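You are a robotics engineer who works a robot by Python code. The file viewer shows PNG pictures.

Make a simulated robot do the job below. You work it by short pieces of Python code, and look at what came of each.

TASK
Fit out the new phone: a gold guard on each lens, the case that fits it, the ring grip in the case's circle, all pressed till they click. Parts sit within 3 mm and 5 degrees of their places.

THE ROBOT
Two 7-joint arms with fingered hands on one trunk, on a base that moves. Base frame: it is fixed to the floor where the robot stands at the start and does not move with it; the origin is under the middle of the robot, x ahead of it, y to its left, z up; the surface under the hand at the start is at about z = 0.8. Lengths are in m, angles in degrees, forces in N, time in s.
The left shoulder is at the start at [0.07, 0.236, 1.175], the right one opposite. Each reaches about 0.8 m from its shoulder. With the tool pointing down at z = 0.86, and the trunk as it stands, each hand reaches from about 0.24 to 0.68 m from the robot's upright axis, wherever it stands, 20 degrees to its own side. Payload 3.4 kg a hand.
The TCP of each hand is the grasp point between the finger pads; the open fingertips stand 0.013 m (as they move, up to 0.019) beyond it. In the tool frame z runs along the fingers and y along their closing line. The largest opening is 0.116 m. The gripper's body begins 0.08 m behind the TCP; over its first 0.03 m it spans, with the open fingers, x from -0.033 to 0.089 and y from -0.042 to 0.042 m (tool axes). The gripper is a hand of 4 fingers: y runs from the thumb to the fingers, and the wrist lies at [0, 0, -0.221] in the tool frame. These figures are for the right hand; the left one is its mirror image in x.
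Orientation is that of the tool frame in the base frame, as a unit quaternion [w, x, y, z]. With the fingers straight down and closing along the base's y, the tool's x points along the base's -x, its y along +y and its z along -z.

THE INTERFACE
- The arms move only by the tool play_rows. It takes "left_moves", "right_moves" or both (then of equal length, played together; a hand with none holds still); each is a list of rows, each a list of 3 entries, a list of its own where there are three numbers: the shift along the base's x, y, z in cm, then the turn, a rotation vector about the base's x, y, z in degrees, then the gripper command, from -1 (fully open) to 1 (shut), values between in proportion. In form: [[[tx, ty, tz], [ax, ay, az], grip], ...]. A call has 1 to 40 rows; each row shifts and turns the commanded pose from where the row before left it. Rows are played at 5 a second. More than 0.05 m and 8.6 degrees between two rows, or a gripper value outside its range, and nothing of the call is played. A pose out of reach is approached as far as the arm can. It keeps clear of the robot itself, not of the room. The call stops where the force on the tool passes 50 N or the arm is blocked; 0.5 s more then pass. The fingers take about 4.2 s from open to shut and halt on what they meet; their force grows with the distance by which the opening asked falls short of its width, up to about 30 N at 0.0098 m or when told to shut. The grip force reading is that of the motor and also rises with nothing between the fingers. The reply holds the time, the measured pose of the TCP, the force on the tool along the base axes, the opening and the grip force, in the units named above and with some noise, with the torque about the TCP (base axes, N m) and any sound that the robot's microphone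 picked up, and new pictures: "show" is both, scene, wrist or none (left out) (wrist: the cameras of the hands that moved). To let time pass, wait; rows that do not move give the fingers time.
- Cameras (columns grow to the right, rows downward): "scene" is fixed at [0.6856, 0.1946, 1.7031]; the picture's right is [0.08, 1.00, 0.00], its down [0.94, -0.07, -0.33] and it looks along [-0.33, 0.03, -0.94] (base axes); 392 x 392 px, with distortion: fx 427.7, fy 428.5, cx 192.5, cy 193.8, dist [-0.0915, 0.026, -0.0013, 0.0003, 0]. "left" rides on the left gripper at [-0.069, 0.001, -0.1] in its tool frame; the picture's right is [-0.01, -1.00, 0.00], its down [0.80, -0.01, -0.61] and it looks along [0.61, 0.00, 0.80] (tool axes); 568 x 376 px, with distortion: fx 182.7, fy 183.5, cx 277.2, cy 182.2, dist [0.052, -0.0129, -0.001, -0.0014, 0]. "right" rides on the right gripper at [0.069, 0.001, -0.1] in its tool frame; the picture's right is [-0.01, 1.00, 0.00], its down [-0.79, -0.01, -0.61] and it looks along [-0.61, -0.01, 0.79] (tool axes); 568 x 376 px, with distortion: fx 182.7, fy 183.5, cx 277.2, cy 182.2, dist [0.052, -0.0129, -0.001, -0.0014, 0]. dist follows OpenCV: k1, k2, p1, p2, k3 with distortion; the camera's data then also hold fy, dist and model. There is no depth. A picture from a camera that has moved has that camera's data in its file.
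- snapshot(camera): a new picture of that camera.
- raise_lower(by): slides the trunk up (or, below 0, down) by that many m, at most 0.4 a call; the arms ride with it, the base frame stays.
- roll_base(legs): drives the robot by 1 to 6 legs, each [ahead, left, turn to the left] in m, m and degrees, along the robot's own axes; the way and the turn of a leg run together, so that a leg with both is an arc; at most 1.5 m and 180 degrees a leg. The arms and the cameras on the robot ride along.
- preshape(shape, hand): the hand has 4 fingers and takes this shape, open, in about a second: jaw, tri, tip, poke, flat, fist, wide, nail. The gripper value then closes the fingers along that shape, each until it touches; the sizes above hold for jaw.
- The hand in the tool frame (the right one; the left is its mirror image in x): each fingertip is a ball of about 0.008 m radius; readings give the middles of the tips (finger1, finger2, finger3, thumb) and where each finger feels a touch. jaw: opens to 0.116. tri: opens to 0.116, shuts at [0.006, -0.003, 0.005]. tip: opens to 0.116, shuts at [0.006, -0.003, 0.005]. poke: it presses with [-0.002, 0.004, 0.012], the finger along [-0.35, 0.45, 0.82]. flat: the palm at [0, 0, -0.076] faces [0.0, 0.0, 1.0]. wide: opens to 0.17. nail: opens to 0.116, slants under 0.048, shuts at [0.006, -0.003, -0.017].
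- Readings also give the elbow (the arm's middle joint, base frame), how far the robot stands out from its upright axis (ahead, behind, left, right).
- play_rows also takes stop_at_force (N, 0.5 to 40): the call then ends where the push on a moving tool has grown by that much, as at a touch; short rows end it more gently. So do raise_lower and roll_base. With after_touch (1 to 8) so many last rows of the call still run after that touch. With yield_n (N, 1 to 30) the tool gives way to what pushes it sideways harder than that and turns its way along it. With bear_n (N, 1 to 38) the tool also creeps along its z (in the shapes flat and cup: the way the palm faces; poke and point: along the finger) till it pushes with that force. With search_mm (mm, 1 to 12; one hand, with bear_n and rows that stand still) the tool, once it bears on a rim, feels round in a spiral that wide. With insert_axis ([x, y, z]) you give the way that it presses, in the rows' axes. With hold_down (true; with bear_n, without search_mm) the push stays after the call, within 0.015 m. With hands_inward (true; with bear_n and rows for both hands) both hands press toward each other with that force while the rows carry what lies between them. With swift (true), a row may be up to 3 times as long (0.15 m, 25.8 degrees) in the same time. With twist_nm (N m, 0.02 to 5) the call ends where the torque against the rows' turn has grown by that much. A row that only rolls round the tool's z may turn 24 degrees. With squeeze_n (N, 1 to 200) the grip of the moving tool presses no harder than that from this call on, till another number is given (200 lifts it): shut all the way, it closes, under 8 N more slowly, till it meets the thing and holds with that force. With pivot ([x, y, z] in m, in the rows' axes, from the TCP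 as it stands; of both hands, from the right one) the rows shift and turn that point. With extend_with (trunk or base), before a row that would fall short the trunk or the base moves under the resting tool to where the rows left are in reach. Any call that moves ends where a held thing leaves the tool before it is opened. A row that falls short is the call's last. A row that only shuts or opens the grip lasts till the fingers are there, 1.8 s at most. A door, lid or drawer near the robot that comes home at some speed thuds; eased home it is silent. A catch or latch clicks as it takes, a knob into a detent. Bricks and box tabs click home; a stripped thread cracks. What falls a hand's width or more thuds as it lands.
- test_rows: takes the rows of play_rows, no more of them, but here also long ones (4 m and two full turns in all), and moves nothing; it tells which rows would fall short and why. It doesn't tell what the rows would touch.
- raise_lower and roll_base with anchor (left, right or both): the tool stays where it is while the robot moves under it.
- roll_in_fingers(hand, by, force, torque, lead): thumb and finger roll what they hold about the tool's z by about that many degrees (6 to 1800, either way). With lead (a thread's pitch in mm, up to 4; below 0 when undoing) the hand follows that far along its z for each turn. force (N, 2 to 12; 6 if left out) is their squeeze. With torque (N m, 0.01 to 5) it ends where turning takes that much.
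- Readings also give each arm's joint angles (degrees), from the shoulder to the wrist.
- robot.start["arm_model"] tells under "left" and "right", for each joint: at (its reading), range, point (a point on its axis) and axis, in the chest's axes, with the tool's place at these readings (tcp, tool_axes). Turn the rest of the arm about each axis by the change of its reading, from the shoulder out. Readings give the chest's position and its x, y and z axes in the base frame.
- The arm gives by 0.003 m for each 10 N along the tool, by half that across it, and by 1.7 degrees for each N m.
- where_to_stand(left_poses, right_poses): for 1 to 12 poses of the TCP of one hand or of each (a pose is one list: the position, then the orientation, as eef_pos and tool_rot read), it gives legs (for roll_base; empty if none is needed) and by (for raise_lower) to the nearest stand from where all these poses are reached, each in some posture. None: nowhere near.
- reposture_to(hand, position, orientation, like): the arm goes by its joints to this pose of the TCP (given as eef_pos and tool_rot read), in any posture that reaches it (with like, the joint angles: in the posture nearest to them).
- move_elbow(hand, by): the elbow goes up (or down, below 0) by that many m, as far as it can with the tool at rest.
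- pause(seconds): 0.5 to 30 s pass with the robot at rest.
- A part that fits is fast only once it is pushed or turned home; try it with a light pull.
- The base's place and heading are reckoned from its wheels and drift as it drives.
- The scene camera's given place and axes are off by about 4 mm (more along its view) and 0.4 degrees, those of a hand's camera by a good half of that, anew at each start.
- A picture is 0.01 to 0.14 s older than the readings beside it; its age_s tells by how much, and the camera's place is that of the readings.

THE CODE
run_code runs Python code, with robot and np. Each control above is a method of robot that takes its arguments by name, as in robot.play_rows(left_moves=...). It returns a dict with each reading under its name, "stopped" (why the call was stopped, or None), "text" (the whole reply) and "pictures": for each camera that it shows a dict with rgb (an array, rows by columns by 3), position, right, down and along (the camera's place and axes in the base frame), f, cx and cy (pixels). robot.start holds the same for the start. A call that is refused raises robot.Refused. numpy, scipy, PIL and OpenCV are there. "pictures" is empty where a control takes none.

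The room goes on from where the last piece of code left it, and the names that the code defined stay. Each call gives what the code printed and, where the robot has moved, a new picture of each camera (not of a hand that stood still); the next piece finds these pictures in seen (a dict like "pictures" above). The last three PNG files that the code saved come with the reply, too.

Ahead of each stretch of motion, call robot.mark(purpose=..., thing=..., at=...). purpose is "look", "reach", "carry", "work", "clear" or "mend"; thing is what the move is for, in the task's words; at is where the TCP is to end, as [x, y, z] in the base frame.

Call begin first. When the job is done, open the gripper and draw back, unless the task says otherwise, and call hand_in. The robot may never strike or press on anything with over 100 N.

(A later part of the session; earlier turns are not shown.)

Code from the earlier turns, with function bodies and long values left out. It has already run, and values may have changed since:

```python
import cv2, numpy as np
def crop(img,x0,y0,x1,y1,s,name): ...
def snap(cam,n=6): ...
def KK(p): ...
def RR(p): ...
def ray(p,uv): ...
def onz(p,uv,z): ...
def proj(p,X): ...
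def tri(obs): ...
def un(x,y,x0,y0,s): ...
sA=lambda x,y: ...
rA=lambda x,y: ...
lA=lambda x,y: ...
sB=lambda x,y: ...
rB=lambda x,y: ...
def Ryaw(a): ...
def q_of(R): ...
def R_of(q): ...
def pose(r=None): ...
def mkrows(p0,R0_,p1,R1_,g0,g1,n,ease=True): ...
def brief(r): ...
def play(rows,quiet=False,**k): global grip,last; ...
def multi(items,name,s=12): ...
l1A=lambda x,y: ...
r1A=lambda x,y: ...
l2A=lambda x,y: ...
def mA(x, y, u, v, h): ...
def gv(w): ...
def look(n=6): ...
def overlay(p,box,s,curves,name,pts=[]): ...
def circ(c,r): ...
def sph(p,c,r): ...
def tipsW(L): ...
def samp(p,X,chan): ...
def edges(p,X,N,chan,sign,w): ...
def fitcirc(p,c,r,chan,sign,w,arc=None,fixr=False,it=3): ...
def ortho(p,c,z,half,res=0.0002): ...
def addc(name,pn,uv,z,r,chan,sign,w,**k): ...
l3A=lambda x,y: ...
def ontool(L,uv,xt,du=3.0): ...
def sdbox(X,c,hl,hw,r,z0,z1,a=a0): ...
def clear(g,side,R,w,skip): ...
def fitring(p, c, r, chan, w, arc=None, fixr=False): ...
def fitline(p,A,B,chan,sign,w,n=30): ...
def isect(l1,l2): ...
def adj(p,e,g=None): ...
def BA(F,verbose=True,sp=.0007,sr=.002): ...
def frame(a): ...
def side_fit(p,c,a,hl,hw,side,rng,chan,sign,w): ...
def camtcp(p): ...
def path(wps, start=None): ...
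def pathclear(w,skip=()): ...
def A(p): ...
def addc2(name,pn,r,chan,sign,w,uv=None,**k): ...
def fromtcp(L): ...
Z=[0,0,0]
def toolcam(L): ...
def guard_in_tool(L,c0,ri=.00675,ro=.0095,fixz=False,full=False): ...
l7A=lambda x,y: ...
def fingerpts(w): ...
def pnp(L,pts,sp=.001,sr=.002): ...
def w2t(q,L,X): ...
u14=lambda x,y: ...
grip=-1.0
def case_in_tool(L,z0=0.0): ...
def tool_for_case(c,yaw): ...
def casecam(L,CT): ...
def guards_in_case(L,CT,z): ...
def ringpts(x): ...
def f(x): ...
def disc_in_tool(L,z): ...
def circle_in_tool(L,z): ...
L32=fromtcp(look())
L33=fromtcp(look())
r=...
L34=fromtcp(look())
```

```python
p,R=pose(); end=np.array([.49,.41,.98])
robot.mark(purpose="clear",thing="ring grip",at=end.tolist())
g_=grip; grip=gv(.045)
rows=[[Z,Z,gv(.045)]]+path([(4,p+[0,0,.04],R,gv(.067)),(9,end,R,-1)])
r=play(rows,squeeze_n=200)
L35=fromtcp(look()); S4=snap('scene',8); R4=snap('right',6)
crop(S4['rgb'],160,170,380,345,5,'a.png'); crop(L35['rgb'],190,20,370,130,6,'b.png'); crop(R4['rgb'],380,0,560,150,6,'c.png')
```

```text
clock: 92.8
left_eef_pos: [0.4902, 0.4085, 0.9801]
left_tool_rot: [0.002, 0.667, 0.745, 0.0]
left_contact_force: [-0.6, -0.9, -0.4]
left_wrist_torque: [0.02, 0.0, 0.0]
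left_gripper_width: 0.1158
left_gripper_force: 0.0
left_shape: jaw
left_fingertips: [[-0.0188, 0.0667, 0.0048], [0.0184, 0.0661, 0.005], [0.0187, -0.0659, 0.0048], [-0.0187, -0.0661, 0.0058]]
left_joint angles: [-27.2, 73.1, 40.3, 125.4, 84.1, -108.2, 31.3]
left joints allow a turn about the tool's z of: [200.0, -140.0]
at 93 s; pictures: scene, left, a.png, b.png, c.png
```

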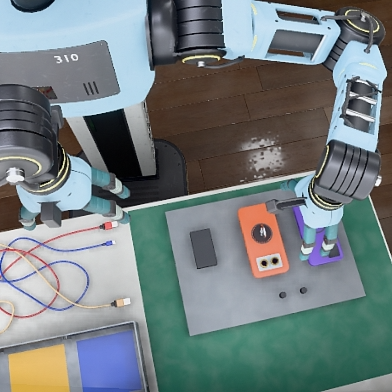

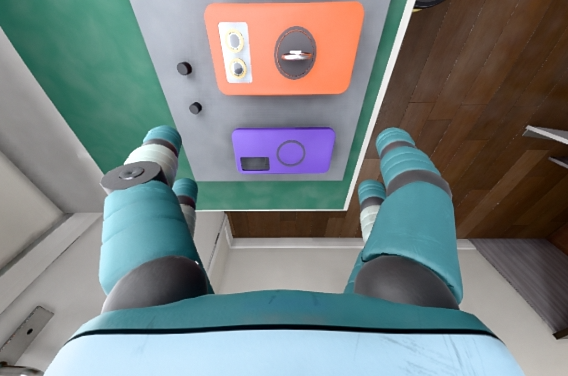

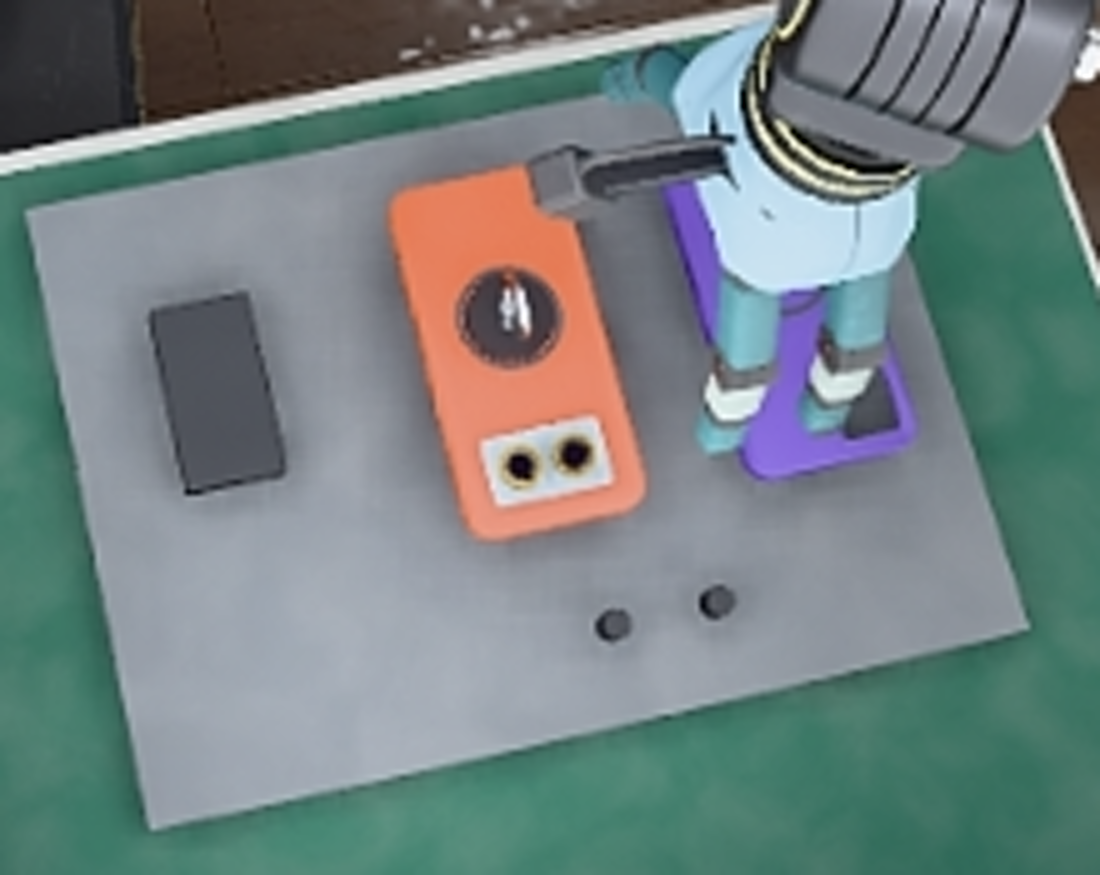

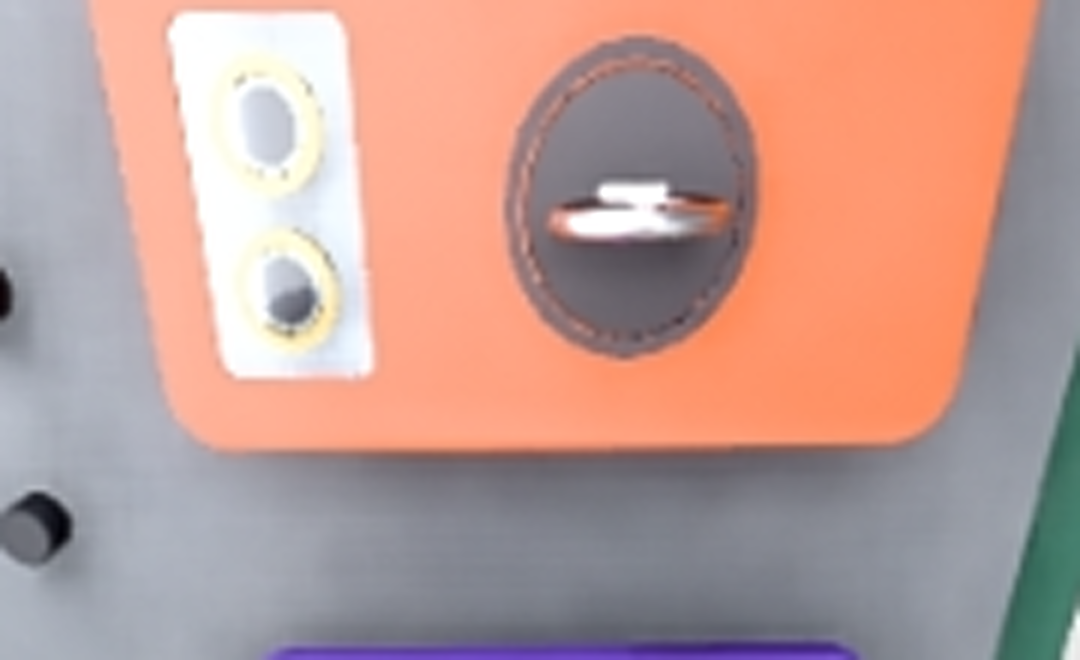

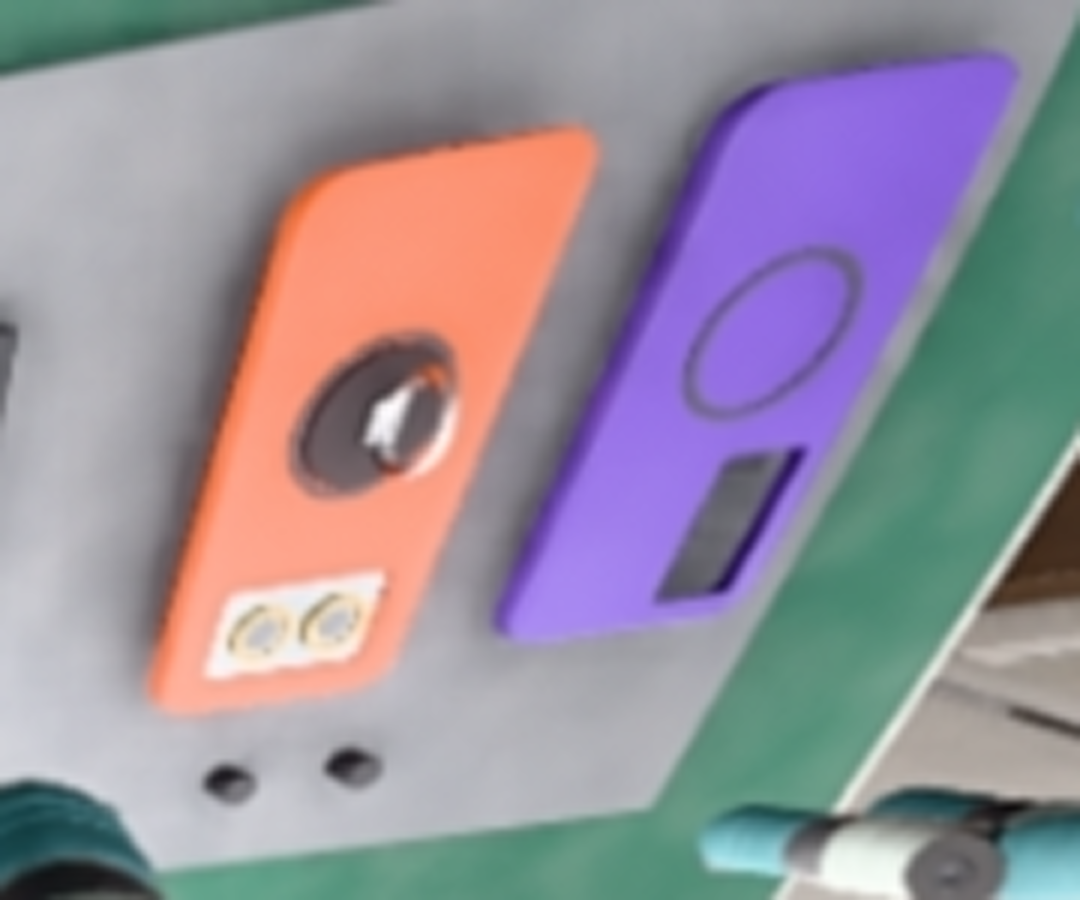

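Request:
hand_in()

```text
Handed in.
```

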